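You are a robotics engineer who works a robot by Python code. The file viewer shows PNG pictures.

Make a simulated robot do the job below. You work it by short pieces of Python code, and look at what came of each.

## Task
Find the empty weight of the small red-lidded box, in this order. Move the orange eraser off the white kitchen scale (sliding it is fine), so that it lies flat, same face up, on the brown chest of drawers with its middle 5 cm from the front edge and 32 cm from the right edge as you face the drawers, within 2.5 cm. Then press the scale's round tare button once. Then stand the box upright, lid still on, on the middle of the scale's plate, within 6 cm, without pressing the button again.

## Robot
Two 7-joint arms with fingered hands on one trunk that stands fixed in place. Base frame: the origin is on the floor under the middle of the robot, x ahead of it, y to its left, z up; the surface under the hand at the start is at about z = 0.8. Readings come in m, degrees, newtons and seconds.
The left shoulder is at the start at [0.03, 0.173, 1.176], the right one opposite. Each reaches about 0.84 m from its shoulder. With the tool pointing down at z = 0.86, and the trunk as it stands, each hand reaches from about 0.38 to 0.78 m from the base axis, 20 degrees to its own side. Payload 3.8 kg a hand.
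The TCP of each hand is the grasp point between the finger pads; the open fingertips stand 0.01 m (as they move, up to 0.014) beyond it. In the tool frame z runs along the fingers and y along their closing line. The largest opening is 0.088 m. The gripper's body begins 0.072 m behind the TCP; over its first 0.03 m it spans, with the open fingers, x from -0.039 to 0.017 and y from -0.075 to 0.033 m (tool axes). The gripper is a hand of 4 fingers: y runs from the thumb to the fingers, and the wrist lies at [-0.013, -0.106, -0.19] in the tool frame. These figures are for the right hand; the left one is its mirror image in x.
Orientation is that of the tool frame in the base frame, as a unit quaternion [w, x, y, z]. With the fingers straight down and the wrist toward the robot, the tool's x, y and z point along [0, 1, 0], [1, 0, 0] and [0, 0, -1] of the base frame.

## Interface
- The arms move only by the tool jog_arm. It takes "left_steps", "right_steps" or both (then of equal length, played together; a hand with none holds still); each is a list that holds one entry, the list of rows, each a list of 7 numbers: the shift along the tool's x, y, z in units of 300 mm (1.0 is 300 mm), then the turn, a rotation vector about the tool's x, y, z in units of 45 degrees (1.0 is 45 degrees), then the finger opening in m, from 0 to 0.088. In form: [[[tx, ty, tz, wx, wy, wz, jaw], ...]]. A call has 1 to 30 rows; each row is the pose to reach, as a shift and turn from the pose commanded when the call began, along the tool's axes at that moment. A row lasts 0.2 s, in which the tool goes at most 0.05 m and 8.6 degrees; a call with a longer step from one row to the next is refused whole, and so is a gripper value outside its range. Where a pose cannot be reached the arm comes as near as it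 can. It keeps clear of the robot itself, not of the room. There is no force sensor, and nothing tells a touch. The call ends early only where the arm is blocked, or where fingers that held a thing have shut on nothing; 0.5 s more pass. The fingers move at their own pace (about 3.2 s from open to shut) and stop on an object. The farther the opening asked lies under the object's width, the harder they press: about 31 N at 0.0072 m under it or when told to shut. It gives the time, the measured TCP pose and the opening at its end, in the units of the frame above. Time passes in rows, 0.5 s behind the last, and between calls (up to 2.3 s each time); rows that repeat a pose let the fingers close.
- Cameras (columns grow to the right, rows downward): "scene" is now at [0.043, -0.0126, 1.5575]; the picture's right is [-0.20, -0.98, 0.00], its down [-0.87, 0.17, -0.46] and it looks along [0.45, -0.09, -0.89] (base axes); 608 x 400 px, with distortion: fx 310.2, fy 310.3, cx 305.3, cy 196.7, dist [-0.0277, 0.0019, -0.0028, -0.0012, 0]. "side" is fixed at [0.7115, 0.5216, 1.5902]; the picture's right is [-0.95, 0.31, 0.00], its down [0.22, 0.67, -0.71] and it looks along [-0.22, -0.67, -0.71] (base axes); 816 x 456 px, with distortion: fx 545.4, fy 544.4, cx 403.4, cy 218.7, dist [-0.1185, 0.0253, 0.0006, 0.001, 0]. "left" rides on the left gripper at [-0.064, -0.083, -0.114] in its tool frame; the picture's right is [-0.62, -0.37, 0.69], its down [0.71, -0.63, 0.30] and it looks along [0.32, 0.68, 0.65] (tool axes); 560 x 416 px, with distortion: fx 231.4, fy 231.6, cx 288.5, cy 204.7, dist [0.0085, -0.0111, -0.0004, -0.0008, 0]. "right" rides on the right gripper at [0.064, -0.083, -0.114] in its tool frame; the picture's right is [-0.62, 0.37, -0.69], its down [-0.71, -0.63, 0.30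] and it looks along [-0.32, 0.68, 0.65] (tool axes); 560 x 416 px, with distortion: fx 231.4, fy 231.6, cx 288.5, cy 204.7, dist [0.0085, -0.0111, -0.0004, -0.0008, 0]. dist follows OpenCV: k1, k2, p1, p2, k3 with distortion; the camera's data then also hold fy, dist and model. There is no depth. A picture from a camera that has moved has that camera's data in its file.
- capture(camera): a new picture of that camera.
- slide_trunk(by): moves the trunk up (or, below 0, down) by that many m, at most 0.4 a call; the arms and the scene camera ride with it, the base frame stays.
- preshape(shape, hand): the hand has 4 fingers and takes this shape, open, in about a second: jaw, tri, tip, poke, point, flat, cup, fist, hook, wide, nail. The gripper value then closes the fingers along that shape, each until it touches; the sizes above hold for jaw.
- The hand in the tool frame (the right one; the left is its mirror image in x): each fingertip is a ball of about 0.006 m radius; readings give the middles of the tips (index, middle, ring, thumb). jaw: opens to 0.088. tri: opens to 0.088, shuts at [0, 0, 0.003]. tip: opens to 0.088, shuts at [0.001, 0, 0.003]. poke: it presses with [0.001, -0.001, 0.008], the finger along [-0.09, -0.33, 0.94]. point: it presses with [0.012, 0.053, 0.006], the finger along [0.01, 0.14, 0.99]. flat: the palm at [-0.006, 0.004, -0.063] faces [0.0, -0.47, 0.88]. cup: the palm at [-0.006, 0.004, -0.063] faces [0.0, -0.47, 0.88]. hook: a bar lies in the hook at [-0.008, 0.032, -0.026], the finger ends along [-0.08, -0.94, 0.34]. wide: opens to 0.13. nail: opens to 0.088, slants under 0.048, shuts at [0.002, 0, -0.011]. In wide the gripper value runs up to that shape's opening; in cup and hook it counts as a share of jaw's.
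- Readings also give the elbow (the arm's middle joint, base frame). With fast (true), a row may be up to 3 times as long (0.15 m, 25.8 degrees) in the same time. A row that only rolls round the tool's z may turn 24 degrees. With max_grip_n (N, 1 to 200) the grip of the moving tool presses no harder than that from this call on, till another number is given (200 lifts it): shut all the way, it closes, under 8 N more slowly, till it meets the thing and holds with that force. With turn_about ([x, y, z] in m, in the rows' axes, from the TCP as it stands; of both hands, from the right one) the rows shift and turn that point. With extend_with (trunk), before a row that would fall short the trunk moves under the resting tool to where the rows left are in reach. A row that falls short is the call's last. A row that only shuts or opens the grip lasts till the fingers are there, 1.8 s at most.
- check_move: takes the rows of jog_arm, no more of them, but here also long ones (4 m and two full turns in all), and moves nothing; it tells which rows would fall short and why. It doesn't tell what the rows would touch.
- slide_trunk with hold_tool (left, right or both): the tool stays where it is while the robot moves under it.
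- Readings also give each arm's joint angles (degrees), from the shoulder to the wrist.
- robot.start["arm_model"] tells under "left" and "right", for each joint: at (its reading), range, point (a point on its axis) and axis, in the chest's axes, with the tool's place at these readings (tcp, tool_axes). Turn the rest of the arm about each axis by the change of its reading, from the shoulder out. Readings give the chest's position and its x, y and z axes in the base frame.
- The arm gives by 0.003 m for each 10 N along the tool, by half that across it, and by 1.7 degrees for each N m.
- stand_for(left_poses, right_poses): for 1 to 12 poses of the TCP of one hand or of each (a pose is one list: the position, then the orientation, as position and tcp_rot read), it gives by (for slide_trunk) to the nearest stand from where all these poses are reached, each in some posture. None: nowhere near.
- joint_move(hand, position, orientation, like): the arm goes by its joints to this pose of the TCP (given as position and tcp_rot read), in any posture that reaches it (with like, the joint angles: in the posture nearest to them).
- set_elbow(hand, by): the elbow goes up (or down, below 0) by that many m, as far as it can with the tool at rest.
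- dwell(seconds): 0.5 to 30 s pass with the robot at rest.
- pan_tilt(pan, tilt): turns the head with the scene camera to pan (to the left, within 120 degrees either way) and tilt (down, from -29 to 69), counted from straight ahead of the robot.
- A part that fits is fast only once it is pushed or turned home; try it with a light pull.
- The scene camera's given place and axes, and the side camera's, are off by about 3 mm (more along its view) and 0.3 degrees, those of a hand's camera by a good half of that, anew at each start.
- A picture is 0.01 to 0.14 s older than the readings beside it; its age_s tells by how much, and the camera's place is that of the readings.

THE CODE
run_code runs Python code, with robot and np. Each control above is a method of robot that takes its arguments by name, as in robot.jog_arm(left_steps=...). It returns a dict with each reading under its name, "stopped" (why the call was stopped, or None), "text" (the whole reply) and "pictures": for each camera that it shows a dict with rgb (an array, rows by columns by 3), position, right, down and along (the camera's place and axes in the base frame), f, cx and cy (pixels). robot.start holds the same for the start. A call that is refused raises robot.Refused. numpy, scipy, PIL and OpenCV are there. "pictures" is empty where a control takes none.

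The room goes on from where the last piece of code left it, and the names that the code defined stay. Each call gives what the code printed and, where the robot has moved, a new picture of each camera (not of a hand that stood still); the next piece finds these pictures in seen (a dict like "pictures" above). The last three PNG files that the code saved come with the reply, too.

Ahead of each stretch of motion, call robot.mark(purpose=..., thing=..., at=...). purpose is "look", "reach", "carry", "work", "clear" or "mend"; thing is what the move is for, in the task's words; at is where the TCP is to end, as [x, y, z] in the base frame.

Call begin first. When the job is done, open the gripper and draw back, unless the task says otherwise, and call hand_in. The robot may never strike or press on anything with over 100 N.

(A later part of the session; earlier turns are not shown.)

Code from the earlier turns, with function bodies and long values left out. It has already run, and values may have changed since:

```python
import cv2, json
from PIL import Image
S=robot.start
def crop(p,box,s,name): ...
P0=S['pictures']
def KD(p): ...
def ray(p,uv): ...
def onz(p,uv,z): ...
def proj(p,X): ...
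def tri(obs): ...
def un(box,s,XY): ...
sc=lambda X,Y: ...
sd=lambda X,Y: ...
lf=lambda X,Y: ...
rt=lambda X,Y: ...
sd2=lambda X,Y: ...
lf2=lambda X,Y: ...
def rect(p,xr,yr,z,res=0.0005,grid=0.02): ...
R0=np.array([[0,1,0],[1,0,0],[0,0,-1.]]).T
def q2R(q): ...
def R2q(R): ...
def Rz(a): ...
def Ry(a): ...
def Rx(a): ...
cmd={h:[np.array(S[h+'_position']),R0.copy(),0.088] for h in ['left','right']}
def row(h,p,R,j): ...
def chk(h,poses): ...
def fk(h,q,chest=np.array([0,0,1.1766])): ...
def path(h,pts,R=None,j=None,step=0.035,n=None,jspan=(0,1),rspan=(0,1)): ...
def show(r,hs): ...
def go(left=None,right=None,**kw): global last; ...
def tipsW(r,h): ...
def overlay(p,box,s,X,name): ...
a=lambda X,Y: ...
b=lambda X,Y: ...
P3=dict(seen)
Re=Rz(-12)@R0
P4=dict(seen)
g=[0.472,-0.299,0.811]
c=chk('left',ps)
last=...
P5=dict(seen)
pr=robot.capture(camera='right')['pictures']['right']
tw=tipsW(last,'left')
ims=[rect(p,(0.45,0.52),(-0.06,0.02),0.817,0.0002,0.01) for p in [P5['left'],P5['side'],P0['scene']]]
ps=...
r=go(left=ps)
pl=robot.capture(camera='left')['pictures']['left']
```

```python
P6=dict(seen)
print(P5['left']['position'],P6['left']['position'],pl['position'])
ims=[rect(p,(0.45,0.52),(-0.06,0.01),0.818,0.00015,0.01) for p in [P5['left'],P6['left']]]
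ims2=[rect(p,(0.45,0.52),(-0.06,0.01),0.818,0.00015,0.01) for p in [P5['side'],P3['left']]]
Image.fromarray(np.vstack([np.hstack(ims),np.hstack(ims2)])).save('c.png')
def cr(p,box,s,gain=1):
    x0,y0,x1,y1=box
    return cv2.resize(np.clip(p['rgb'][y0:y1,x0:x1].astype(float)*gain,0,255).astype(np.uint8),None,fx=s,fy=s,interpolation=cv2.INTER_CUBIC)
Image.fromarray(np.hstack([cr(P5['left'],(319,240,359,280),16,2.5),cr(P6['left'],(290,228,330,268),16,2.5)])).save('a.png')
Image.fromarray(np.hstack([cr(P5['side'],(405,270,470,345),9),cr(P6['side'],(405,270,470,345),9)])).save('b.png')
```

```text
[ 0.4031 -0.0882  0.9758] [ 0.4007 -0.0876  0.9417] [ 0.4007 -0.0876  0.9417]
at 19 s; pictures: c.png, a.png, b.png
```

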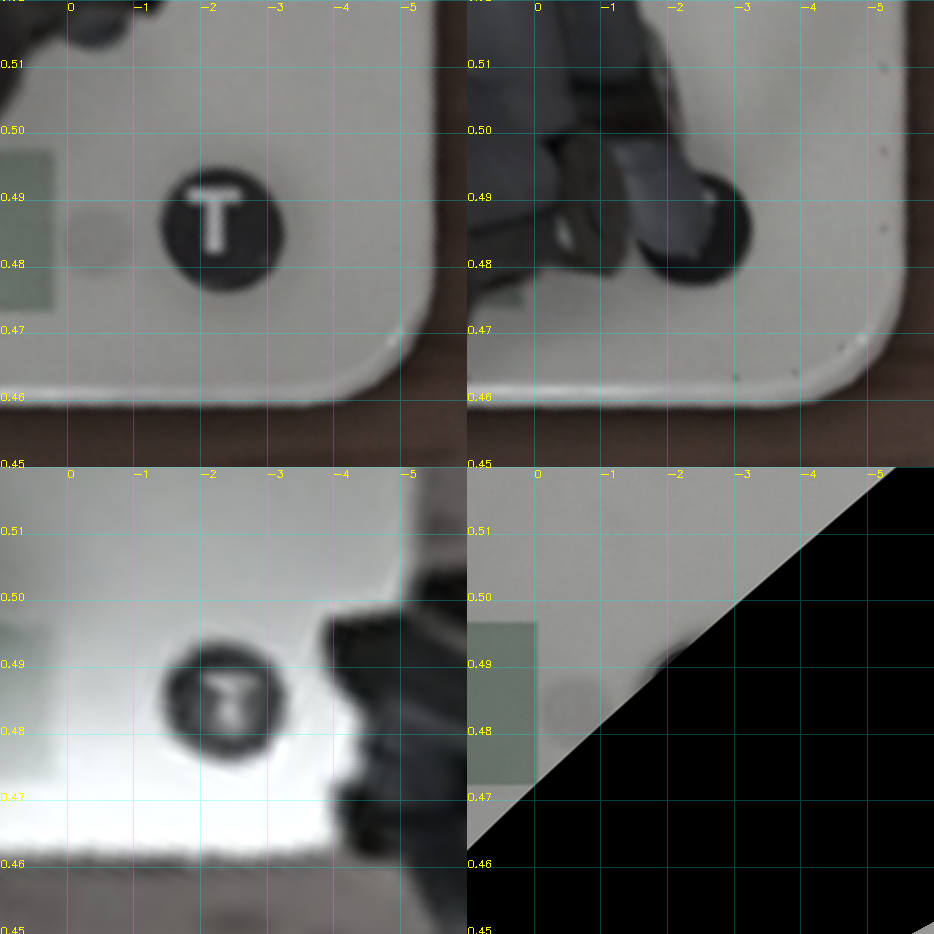

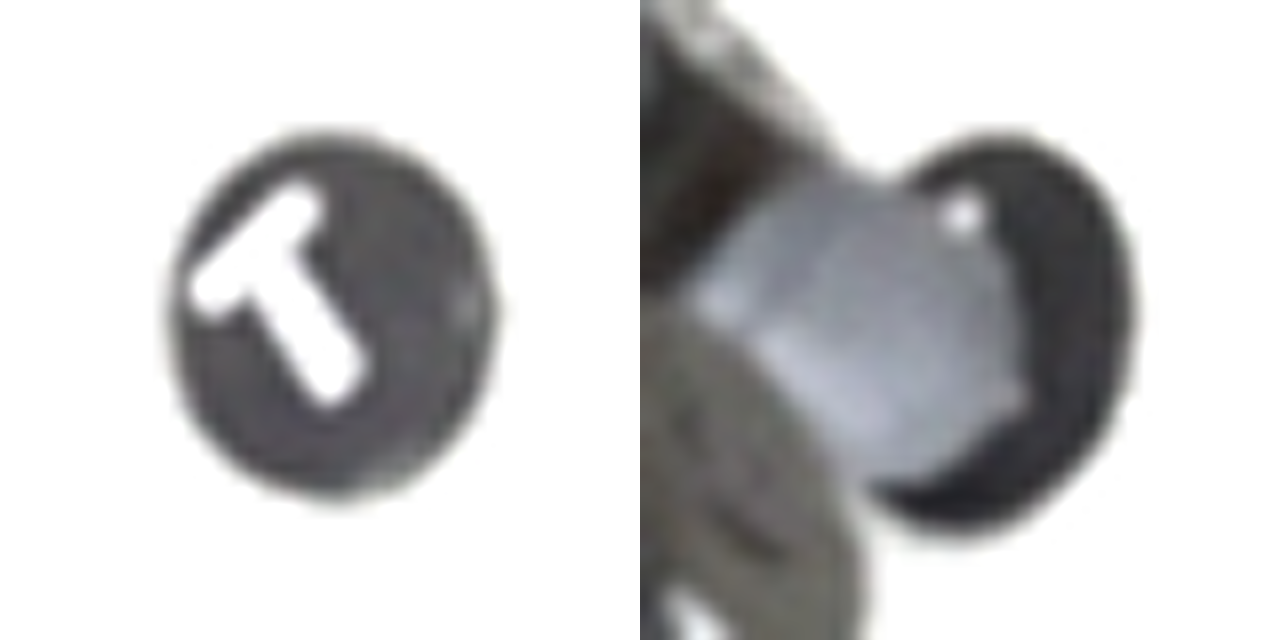

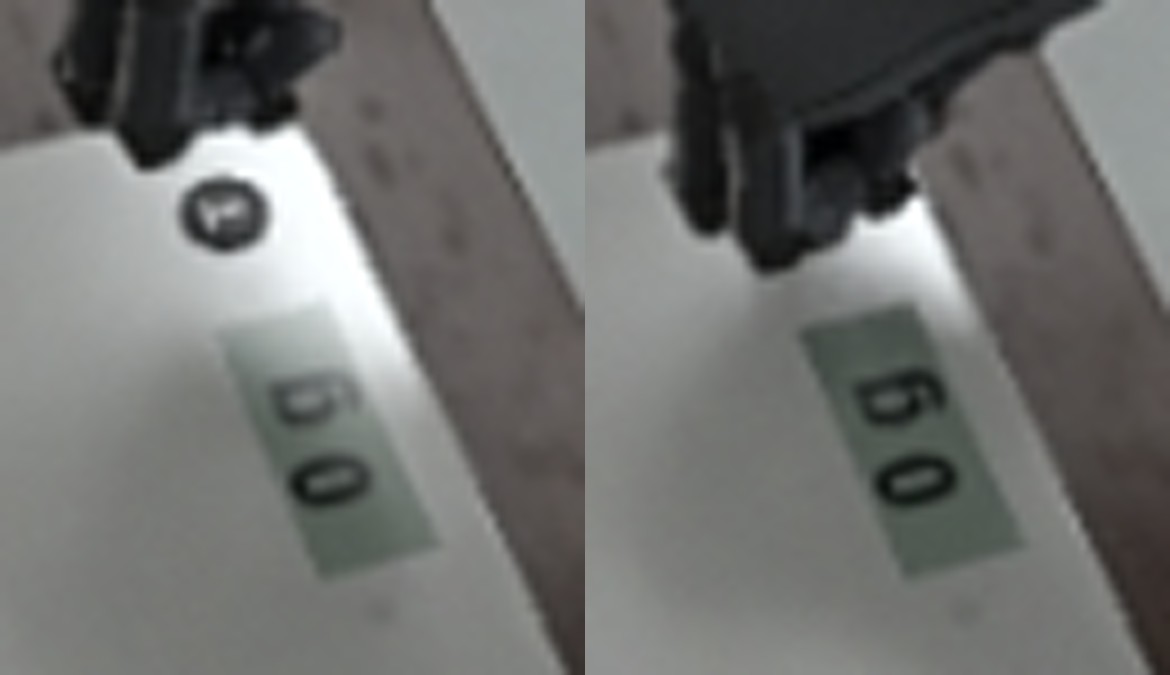

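```python
park=[0.48,0.28,1.02]
ps=path('left',[[0.4818,-0.022,0.89],[0.4818,-0.022,0.95],[0.48,0.15,1.01],park],R0,0.0,step=0.042)
print(np.array([p[0] for p in ps[:5]]).round(4))
c=chk('left',ps)
if 'every row is in reach' in c['text']:
    robot.mark(purpose='clear',thing="scale's round tare button",at=park)
    r=go(left=ps)
```

```text
[[ 0.4818 -0.022   0.8301]
 [ 0.4818 -0.0217  0.8443]
 [ 0.4818 -0.0194  0.8662]
 [ 0.4817 -0.0105  0.8931]
 [ 0.4815  0.0085  0.9203]]
every row is in reach
left fingertips at the last pose, as now bent (base frame): [[0.479, 0.278, 1.018], [0.477, 0.288, 1.06], [0.474, 0.301, 1.066], [0.477, 0.275, 1.054]]
t 21.9 stopped None
  left position [0.4799, 0.2794, 1.0191]
  left tcp_rot [-0.001, 0.708, 0.706, 0.0]
  left gripper_width 0.0
  left shape poke
  left fingertips [[-0.0019, -0.0003, 0.0021], [0.0081, -0.0032, -0.0404], [0.0208, -0.0061, -0.046], [-0.0051, -0.0028, -0.0337]]
  left joint angles [-38.2, 44.1, -71.2, 121.5, -75.0, -32.0, 70.0]
  left elbow [0.2321, 0.1404, 1.4276]
 chest [0.0001, 0.0005, 1.1752]
at 22 s; pictures: scene, left, side
```

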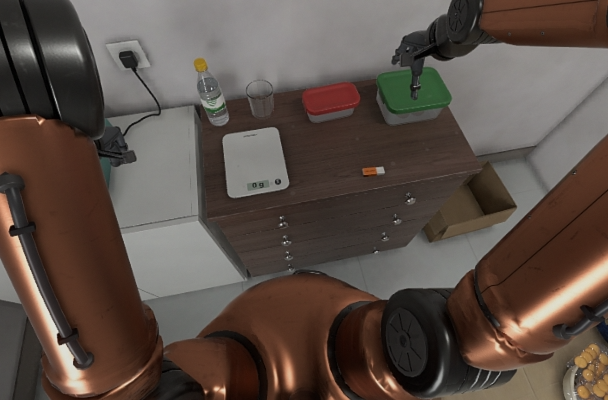

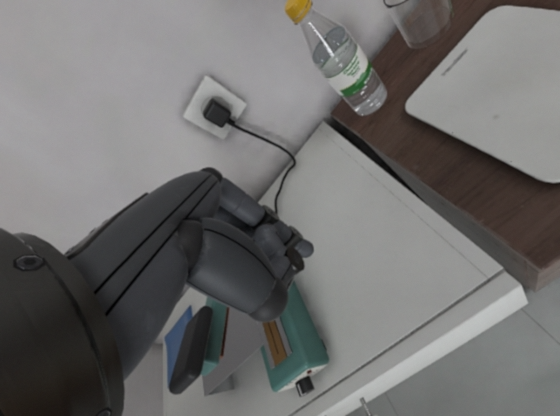

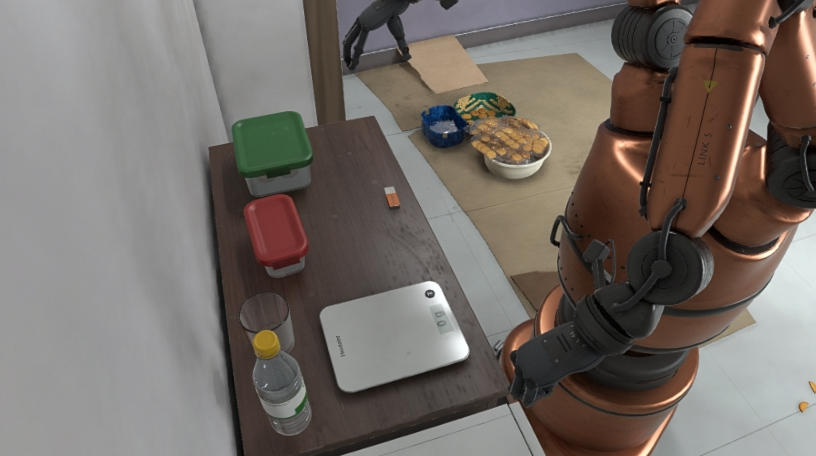

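```python
Rb=Rz(3.3)@R0
chk('right',[([0.72,-0.223,0.91],Rb,0.08),([0.72,-0.223,0.83],Rb,0.08),([0.70,-0.22,0.90],Rb,0.08),([0.575,0.035,0.90],Rb,0.08),([0.575,0.035,0.85],Rb,0.08),([0.575,0.035,0.95],Rb,0.08)])
ps=path('right',[[0.62,-0.26,1.09],[0.719,-0.223,1.0],[0.719,-0.223,0.90]],Rb,0.088,step=0.042)
c=chk('right',ps)
if 'every row is in reach' in c['text']:
    robot.mark(purpose='reach',thing='small red-lidded box',at=[0.72,-0.223,0.835])
    last=robot.preshape(shape='wide',hand='right'); show(last,['right'])
    cmd['right'][2]=0.13
    r=go(right=[(p,R,0.13) for p,R,j in ps])
```

```text
every row is in reach
right fingertips at the last pose, as now bent (base frame): [[0.623, 0.043, 0.949], [0.625, 0.029, 0.948], [0.626, 0.015, 0.951], [0.525, 0.032, 0.95]]
every row is in reach
right fingertips at the last pose, as now bent (base frame): [[0.767, -0.215, 0.899], [0.769, -0.229, 0.898], [0.77, -0.243, 0.901], [0.669, -0.226, 0.9]]
t 22.8 stopped None
  right position [0.486, -0.3036, 1.1277]
  right tcp_rot [0.001, 0.707, 0.707, 0.0]
  right gripper_width 0.1278
  right shape wide
  right fingertips [[0.0055, 0.0694, -0.0109], [-0.0088, 0.0698, -0.0098], [-0.0227, 0.0681, -0.0109], [-0.0008, -0.0701, -0.0121]]
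  right joint angles [6.9, 9.9, -7.7, 112.5, -18.5, 17.7, -5.2]
  right elbow [0.1197, -0.2956, 1.462]
 chest [-0.0, 0.0005, 1.1752]
t 25.9 stopped None
  right position [0.7197, -0.223, 0.8998]
  right tcp_rot [0.0, 0.688, 0.726, -0.001]
  right gripper_width 0.1289
  right shape wide
  right fingertips [[0.0048, 0.0707, -0.0125], [-0.0087, 0.0712, -0.0105], [-0.0229, 0.0714, -0.0152], [-0.0003, -0.0707, -0.0138]]
  right joint angles [7.7, 72.3, -3.4, 48.3, -17.6, 21.1, -3.1]
  right elbow [0.345, -0.2385, 1.223]
 chest [0.0001, 0.0005, 1.1752]
at 26 s; pictures: scene, right, side
```

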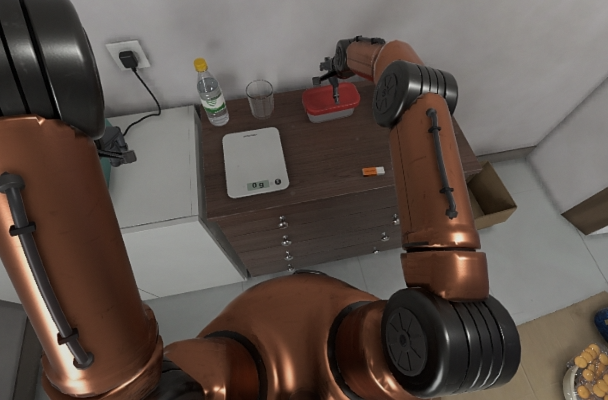

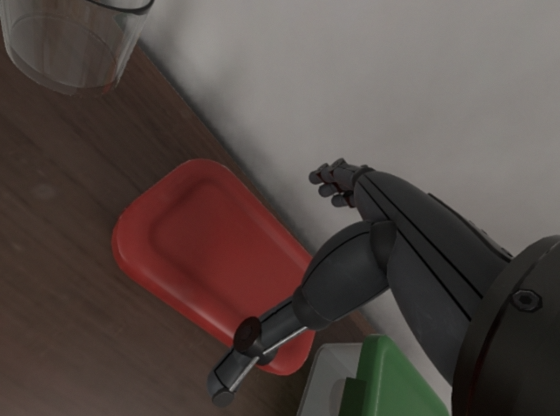

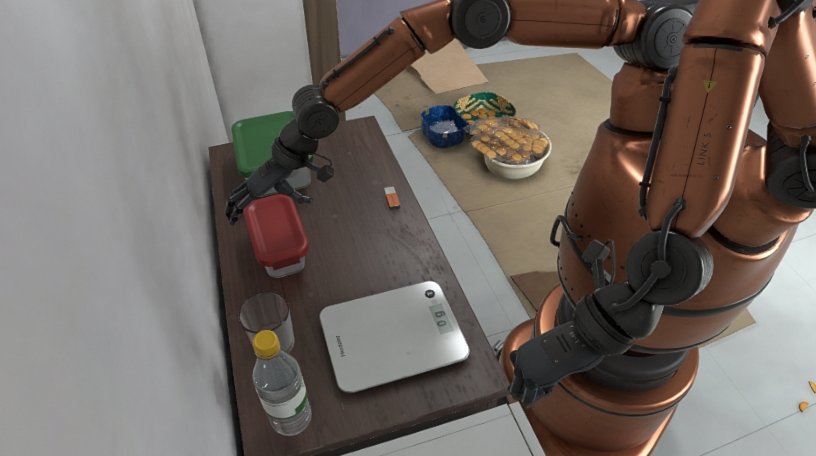

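```python
P7=dict(seen)
tw=tipsW(last,'right')
overlay(P7['side'],(210,130,340,285),7,tw,'a.png')
rows_=[]
for z in [0.855,0.865]:
    rows_.append(np.hstack([rect(p,(0.64,0.80),(-0.34,-0.11),z) for p in [P7['right'],P0['right'],P7['side']]]))
Image.fromarray(np.vstack(rows_)).save('b.png')
Image.fromarray(np.hstack([cr(P5['left'],(265,0,395,70),6,1.3)[:420],cr(P4['left'],(130,105,235,210),4,1.3)[:420]])).save('c.png')
```

```text
at 26 s; pictures: a.png, b.png, c.png
```

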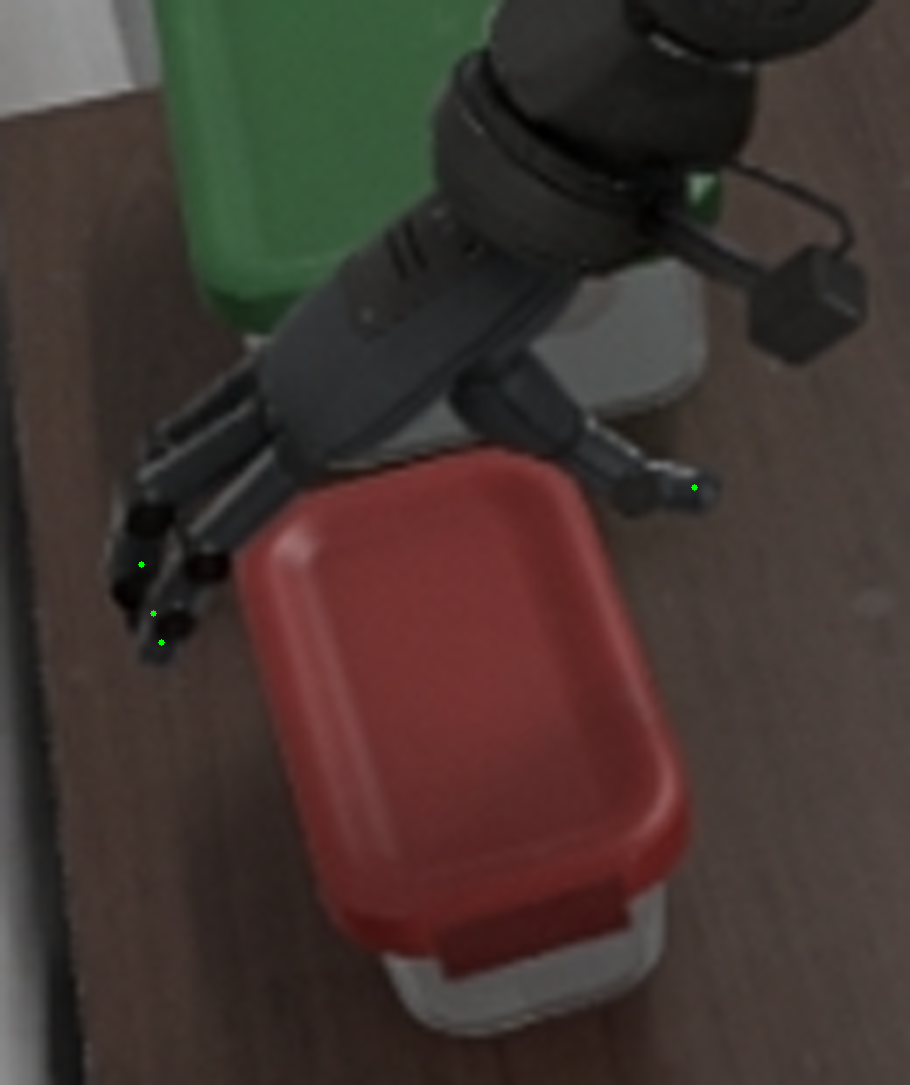

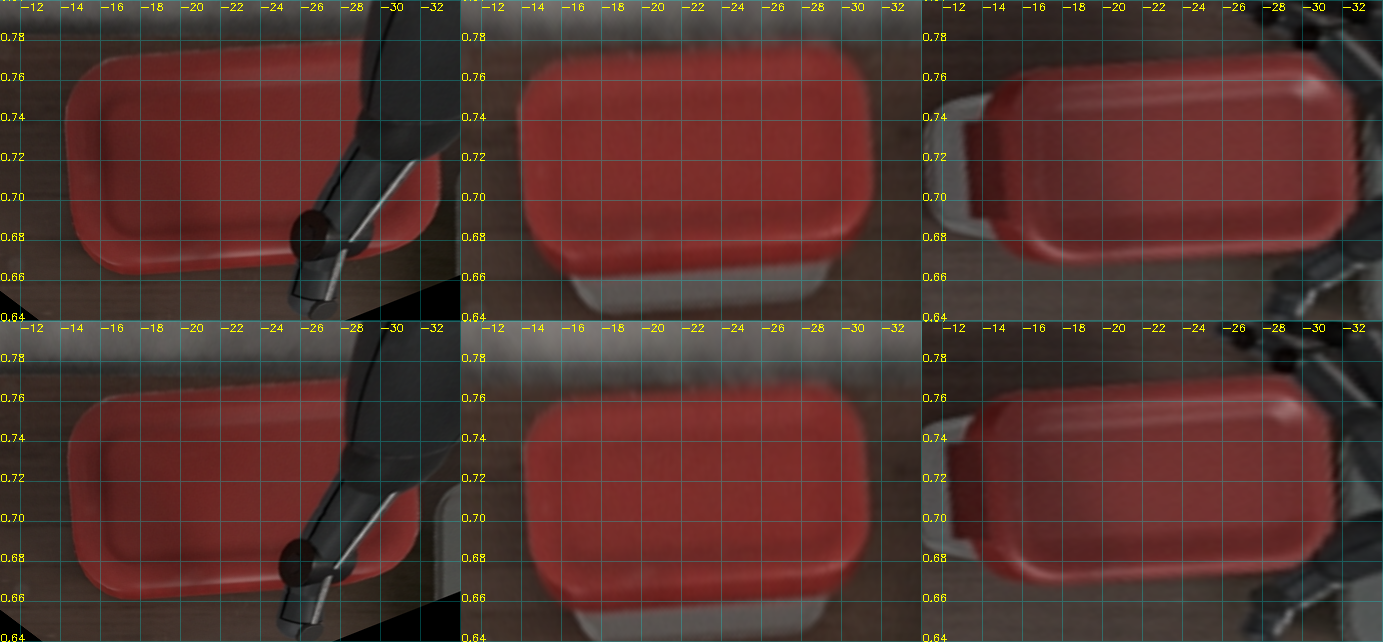

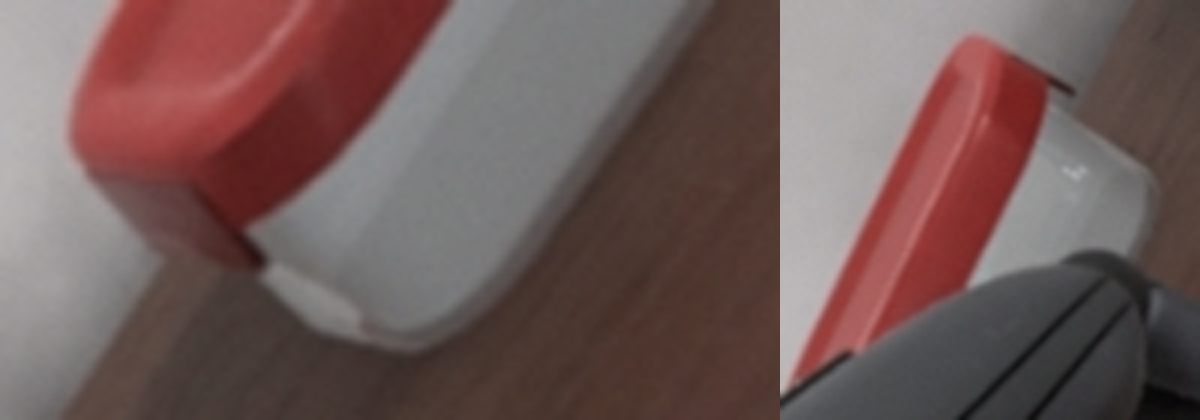

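```python
def rect_tool(p,pos,R,x=0,yr=(-0.1,0.1),zr=(-0.11,0.06),res=0.0003,gain=1.6):
    ys=np.arange(yr[0],yr[1],res); zs=np.arange(zr[0],zr[1],res); Y,Z=np.meshgrid(ys,zs)
    X=np.array(pos)+np.stack([np.full(Y.size,x),Y.ravel(),Z.ravel()],1)@R.T
    uv=proj(p,X).reshape(Y.shape+(2,)).astype(np.float32)
    im=cv2.remap(np.clip(p['rgb']*float(gain),0,255).astype(np.uint8),uv[...,0],uv[...,1],cv2.INTER_CUBIC); ov=im.copy()
    for y in np.arange(-0.1,0.1,0.02):
        c=int((y-yr[0])/res); cv2.line(ov,(c,0),(c,999),(0,255,255),1); cv2.putText(im,'%d'%round(y*100),(c,10),0,.4,(255,255,0))
    for z in np.arange(-0.1,0.06,0.02):
        c=int((z-zr[0])/res); cv2.line(ov,(0,c),(999,c),(0,255,255),1); cv2.putText(im,'%d'%round(z*100),(0,c),0,.4,(255,255,0))
    return cv2.addWeighted(im,.8,ov,.2,0)
A=[rect_tool(P0[k],S['right_position'],R0) for k in ['side','right']]
B=[rect_tool(P7[k],last['right_position'],Rb) for k in ['side','right']]
Image.fromarray(np.vstack([np.hstack(A),np.hstack(B)])).save('a.png')
# front face of the box, in the plane of the skirt
Rf=np.array([Rz(3.3)@[1,0,0],Rz(3.3)@[0,-1,0],[0,0,-1]]).T
C=[rect_tool(p,[0.672,-0.226,0.80],Rf,zr=(-0.1,0.03),gain=1.2) for p in [P4['left'],P5['left'],P0['scene'],P0['right']]]
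Image.fromarray(np.vstack([np.hstack(C[:2]),np.hstack(C[2:])])).save('b.png')
```

```text
at 26 s; pictures: a.png, b.png
```

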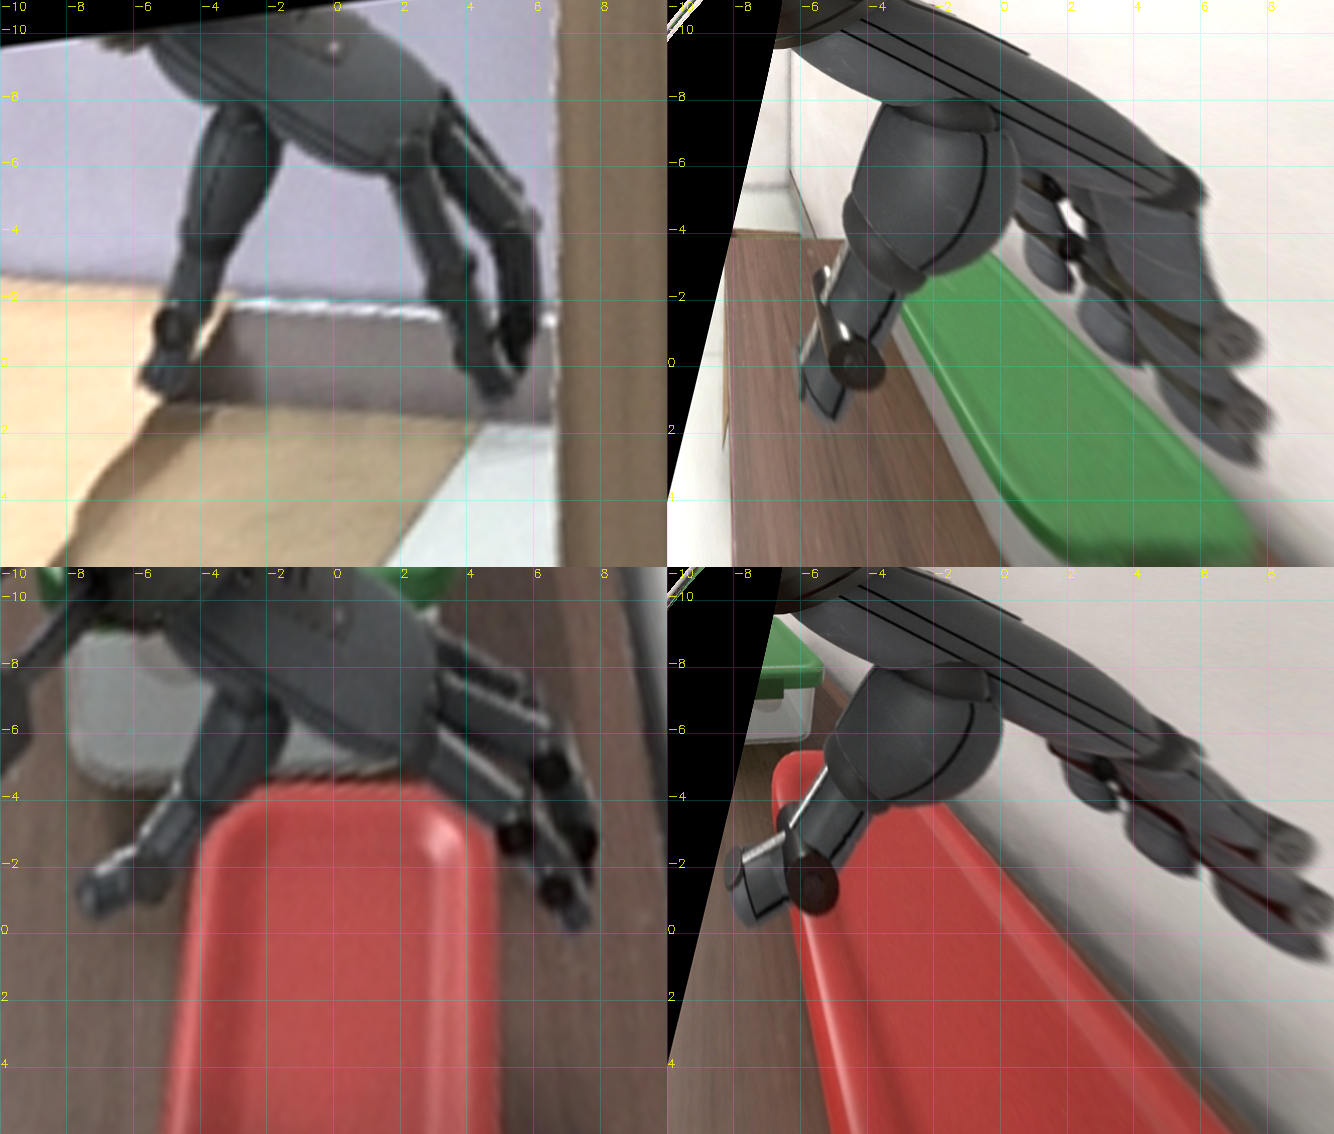

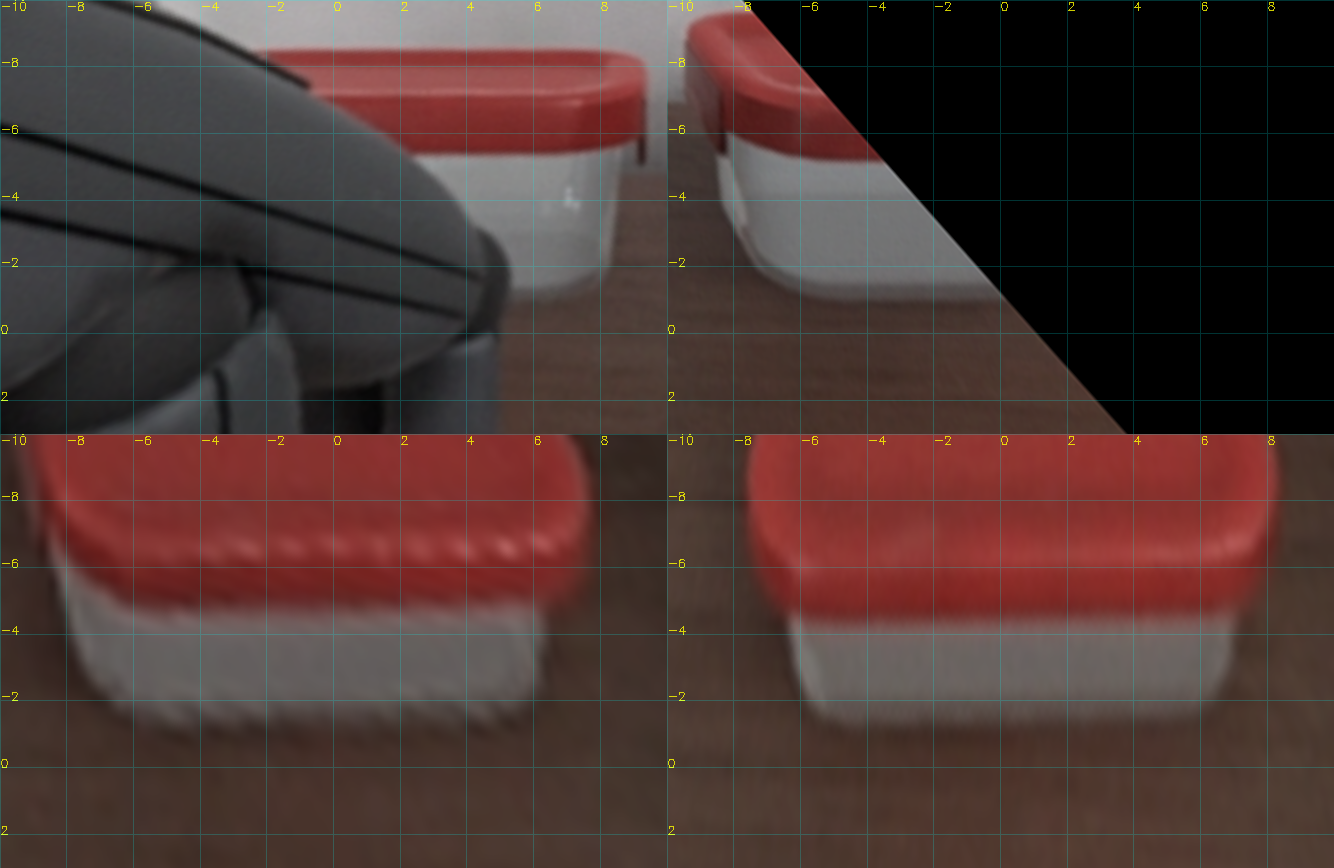

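```python
g=[0.7203,-0.2235,0.8545]
ps=path('right',[g],Rb,0.122,n=4,jspan=(0.4,1))+[(g,Rb,0.07)]
r=go(right=ps,max_grip_n=14)
pp={k:robot.capture(camera=k)['pictures'][k] for k in ['side','right']}
tw=tipsW(r,'right'); print(tw.round(4))
overlay(pp['side'],(220,160,340,285),8,tw,'a.png')
overlay(pp['right'],(60,80,400,380),3,tw,'b.png')
```

```text
t 28.5 stopped None
  right position [0.72, -0.2237, 0.8608]
  right tcp_rot [0.001, 0.687, 0.726, 0.001]
  right gripper_width 0.0891
  right shape wide
  right fingertips [[0.0053, 0.0526, 0.0014], [-0.0089, 0.0486, 0.0026], [-0.0224, 0.0482, 0.0], [0.0002, -0.0591, -0.0027]]
  right joint angles [9.5, 78.3, -2.6, 43.4, -17.6, 19.4, -4.5]
  right elbow [0.349, -0.2352, 1.1862]
 chest [-0.0003, 0.0005, 1.1759]
[[ 0.7722 -0.2155  0.8595]
 [ 0.769  -0.2299  0.8583]
 [ 0.7694 -0.2434  0.8609]
 [ 0.661  -0.2268  0.8633]]
at 29 s; pictures: scene, right, side, a.png, b.png
```

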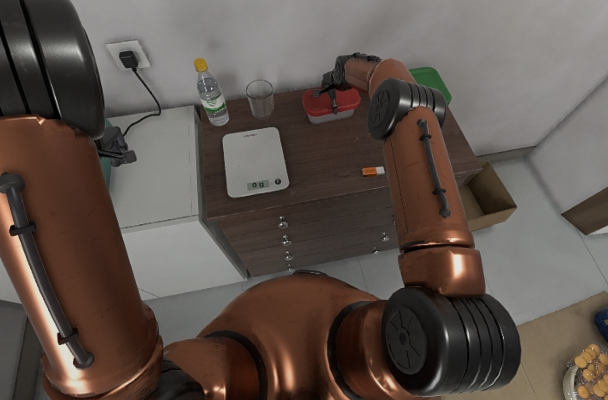

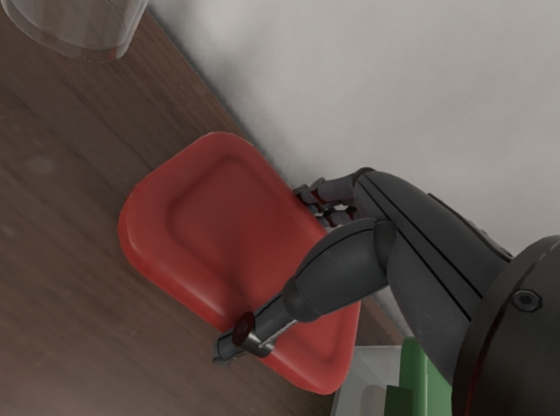

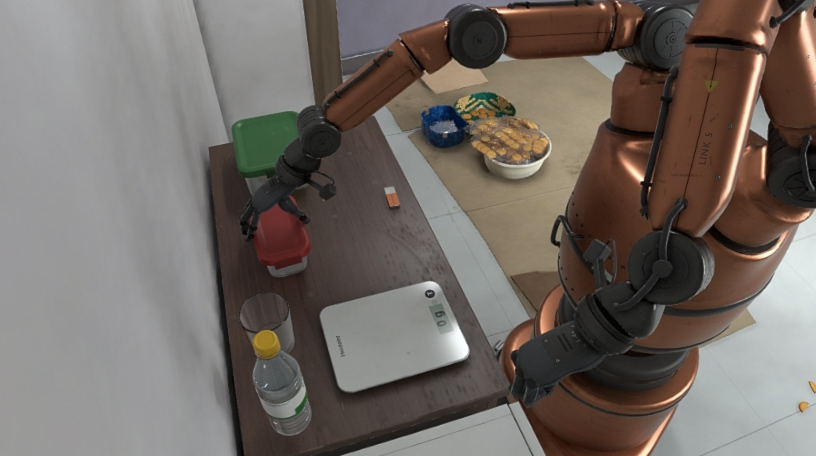

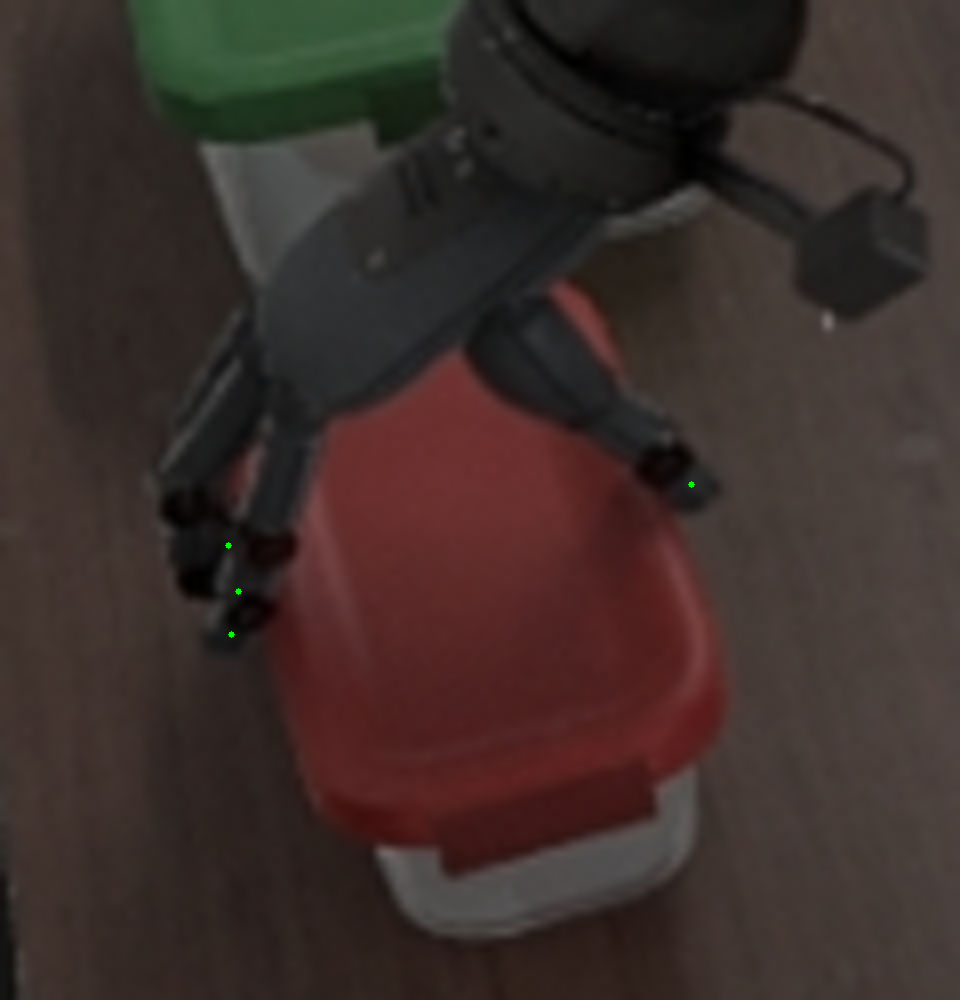

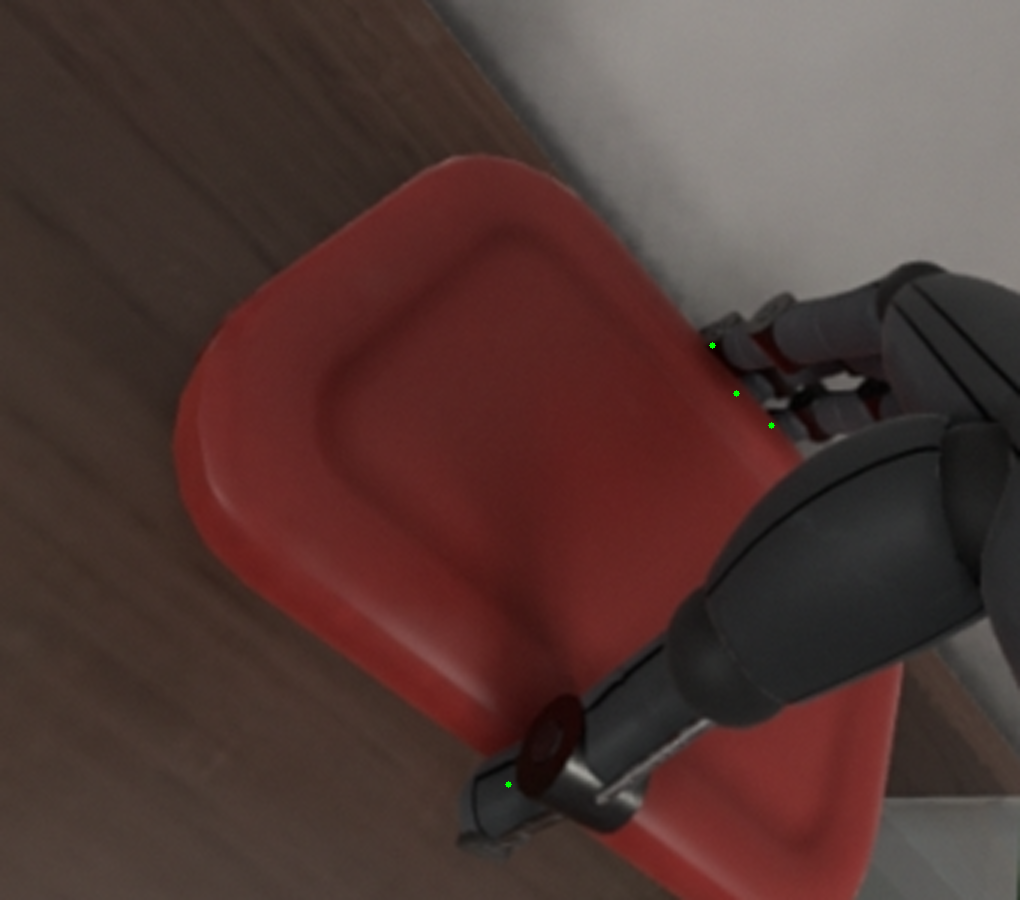

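```python
P8=dict(seen); r8=last
B=[rect_tool(P8[k],last['right_position'],Rb,res=0.00025,zr=(-0.09,0.04),yr=(-0.08,0.08)) for k in ['side','right']]
Image.fromarray(np.hstack(B)).save('a.png')
Image.fromarray(np.vstack([np.hstack([rect(P[k],(0.64,0.80),(-0.34,-0.09),0.865) for k in ['right','side','scene']]) for P in [P7,P8]])).save('b.png')
Image.fromarray(np.hstack([cr(P7['scene'],(295,50,370,130),8),cr(P8['scene'],(295,50,370,130),8)])).save('c.png')
```

```text
at 29 s; pictures: a.png, b.png, c.png
```

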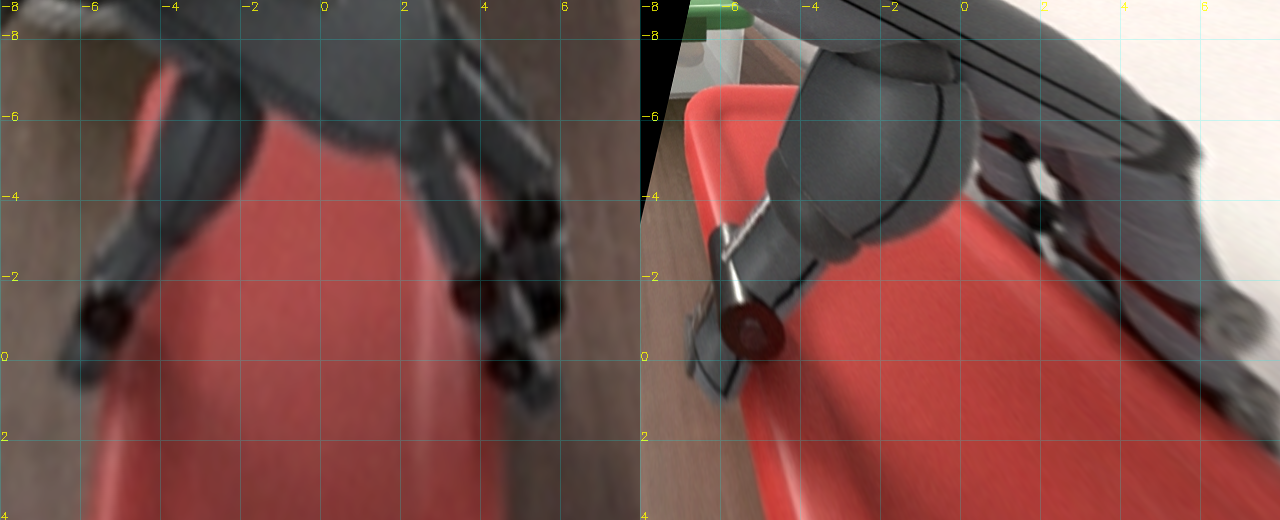

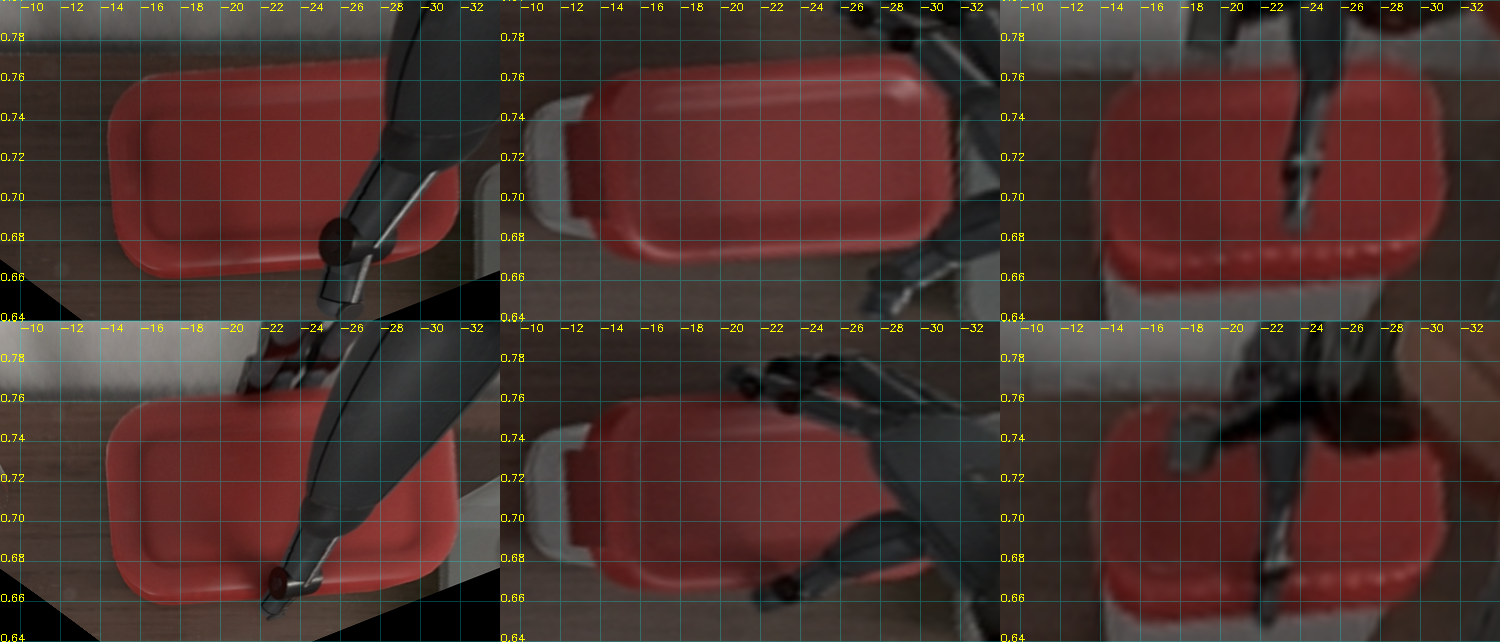

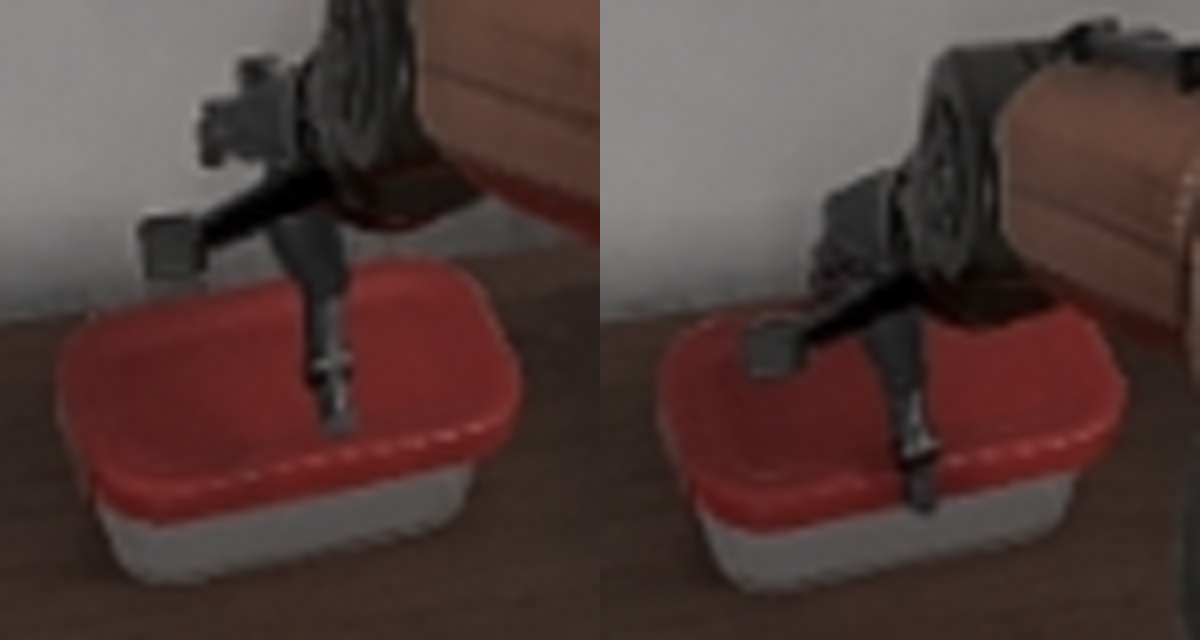

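```python
robot.mark(purpose='carry',thing='small red-lidded box',at=[0.579,0.035,0.879])
r=go(right=[([0.7200,-0.2235,z],Rb,0.07) for z in [0.858,0.862,0.867,0.873]])
pp={k:robot.capture(camera=k)['pictures'][k] for k in ['side','right','scene']}
Image.fromarray(np.hstack([cr(P['side'],(220,160,340,285),6) for P in [P8,pp]])).save('a.png')
Image.fromarray(np.hstack([cr(P['right'],(90,100,400,410),2) for P in [P8,pp]])).save('b.png')
Image.fromarray(np.hstack([cr(P['scene'],(295,50,370,130),8) for P in [P8,pp]])).save('c.png')
```

```text
t 29.8 stopped None
  right position [0.7192, -0.2228, 0.8743]
  right tcp_rot [-0.001, 0.687, 0.726, -0.001]
  right gripper_width 0.0807
  right shape wide
  right fingertips [[0.004, 0.0481, 0.0034], [-0.0093, 0.0489, 0.002], [-0.0236, 0.0471, 0.0014], [-0.0002, -0.0479, 0.002]]
  right joint angles [8.7, 75.7, -3.1, 46.1, -17.5, 19.6, -3.8]
  right elbow [0.3473, -0.2384, 1.2015]
 chest [-0.0001, -0.0017, 1.1749]
at 30 s; pictures: scene, right, side, a.png, b.png, c.png
```

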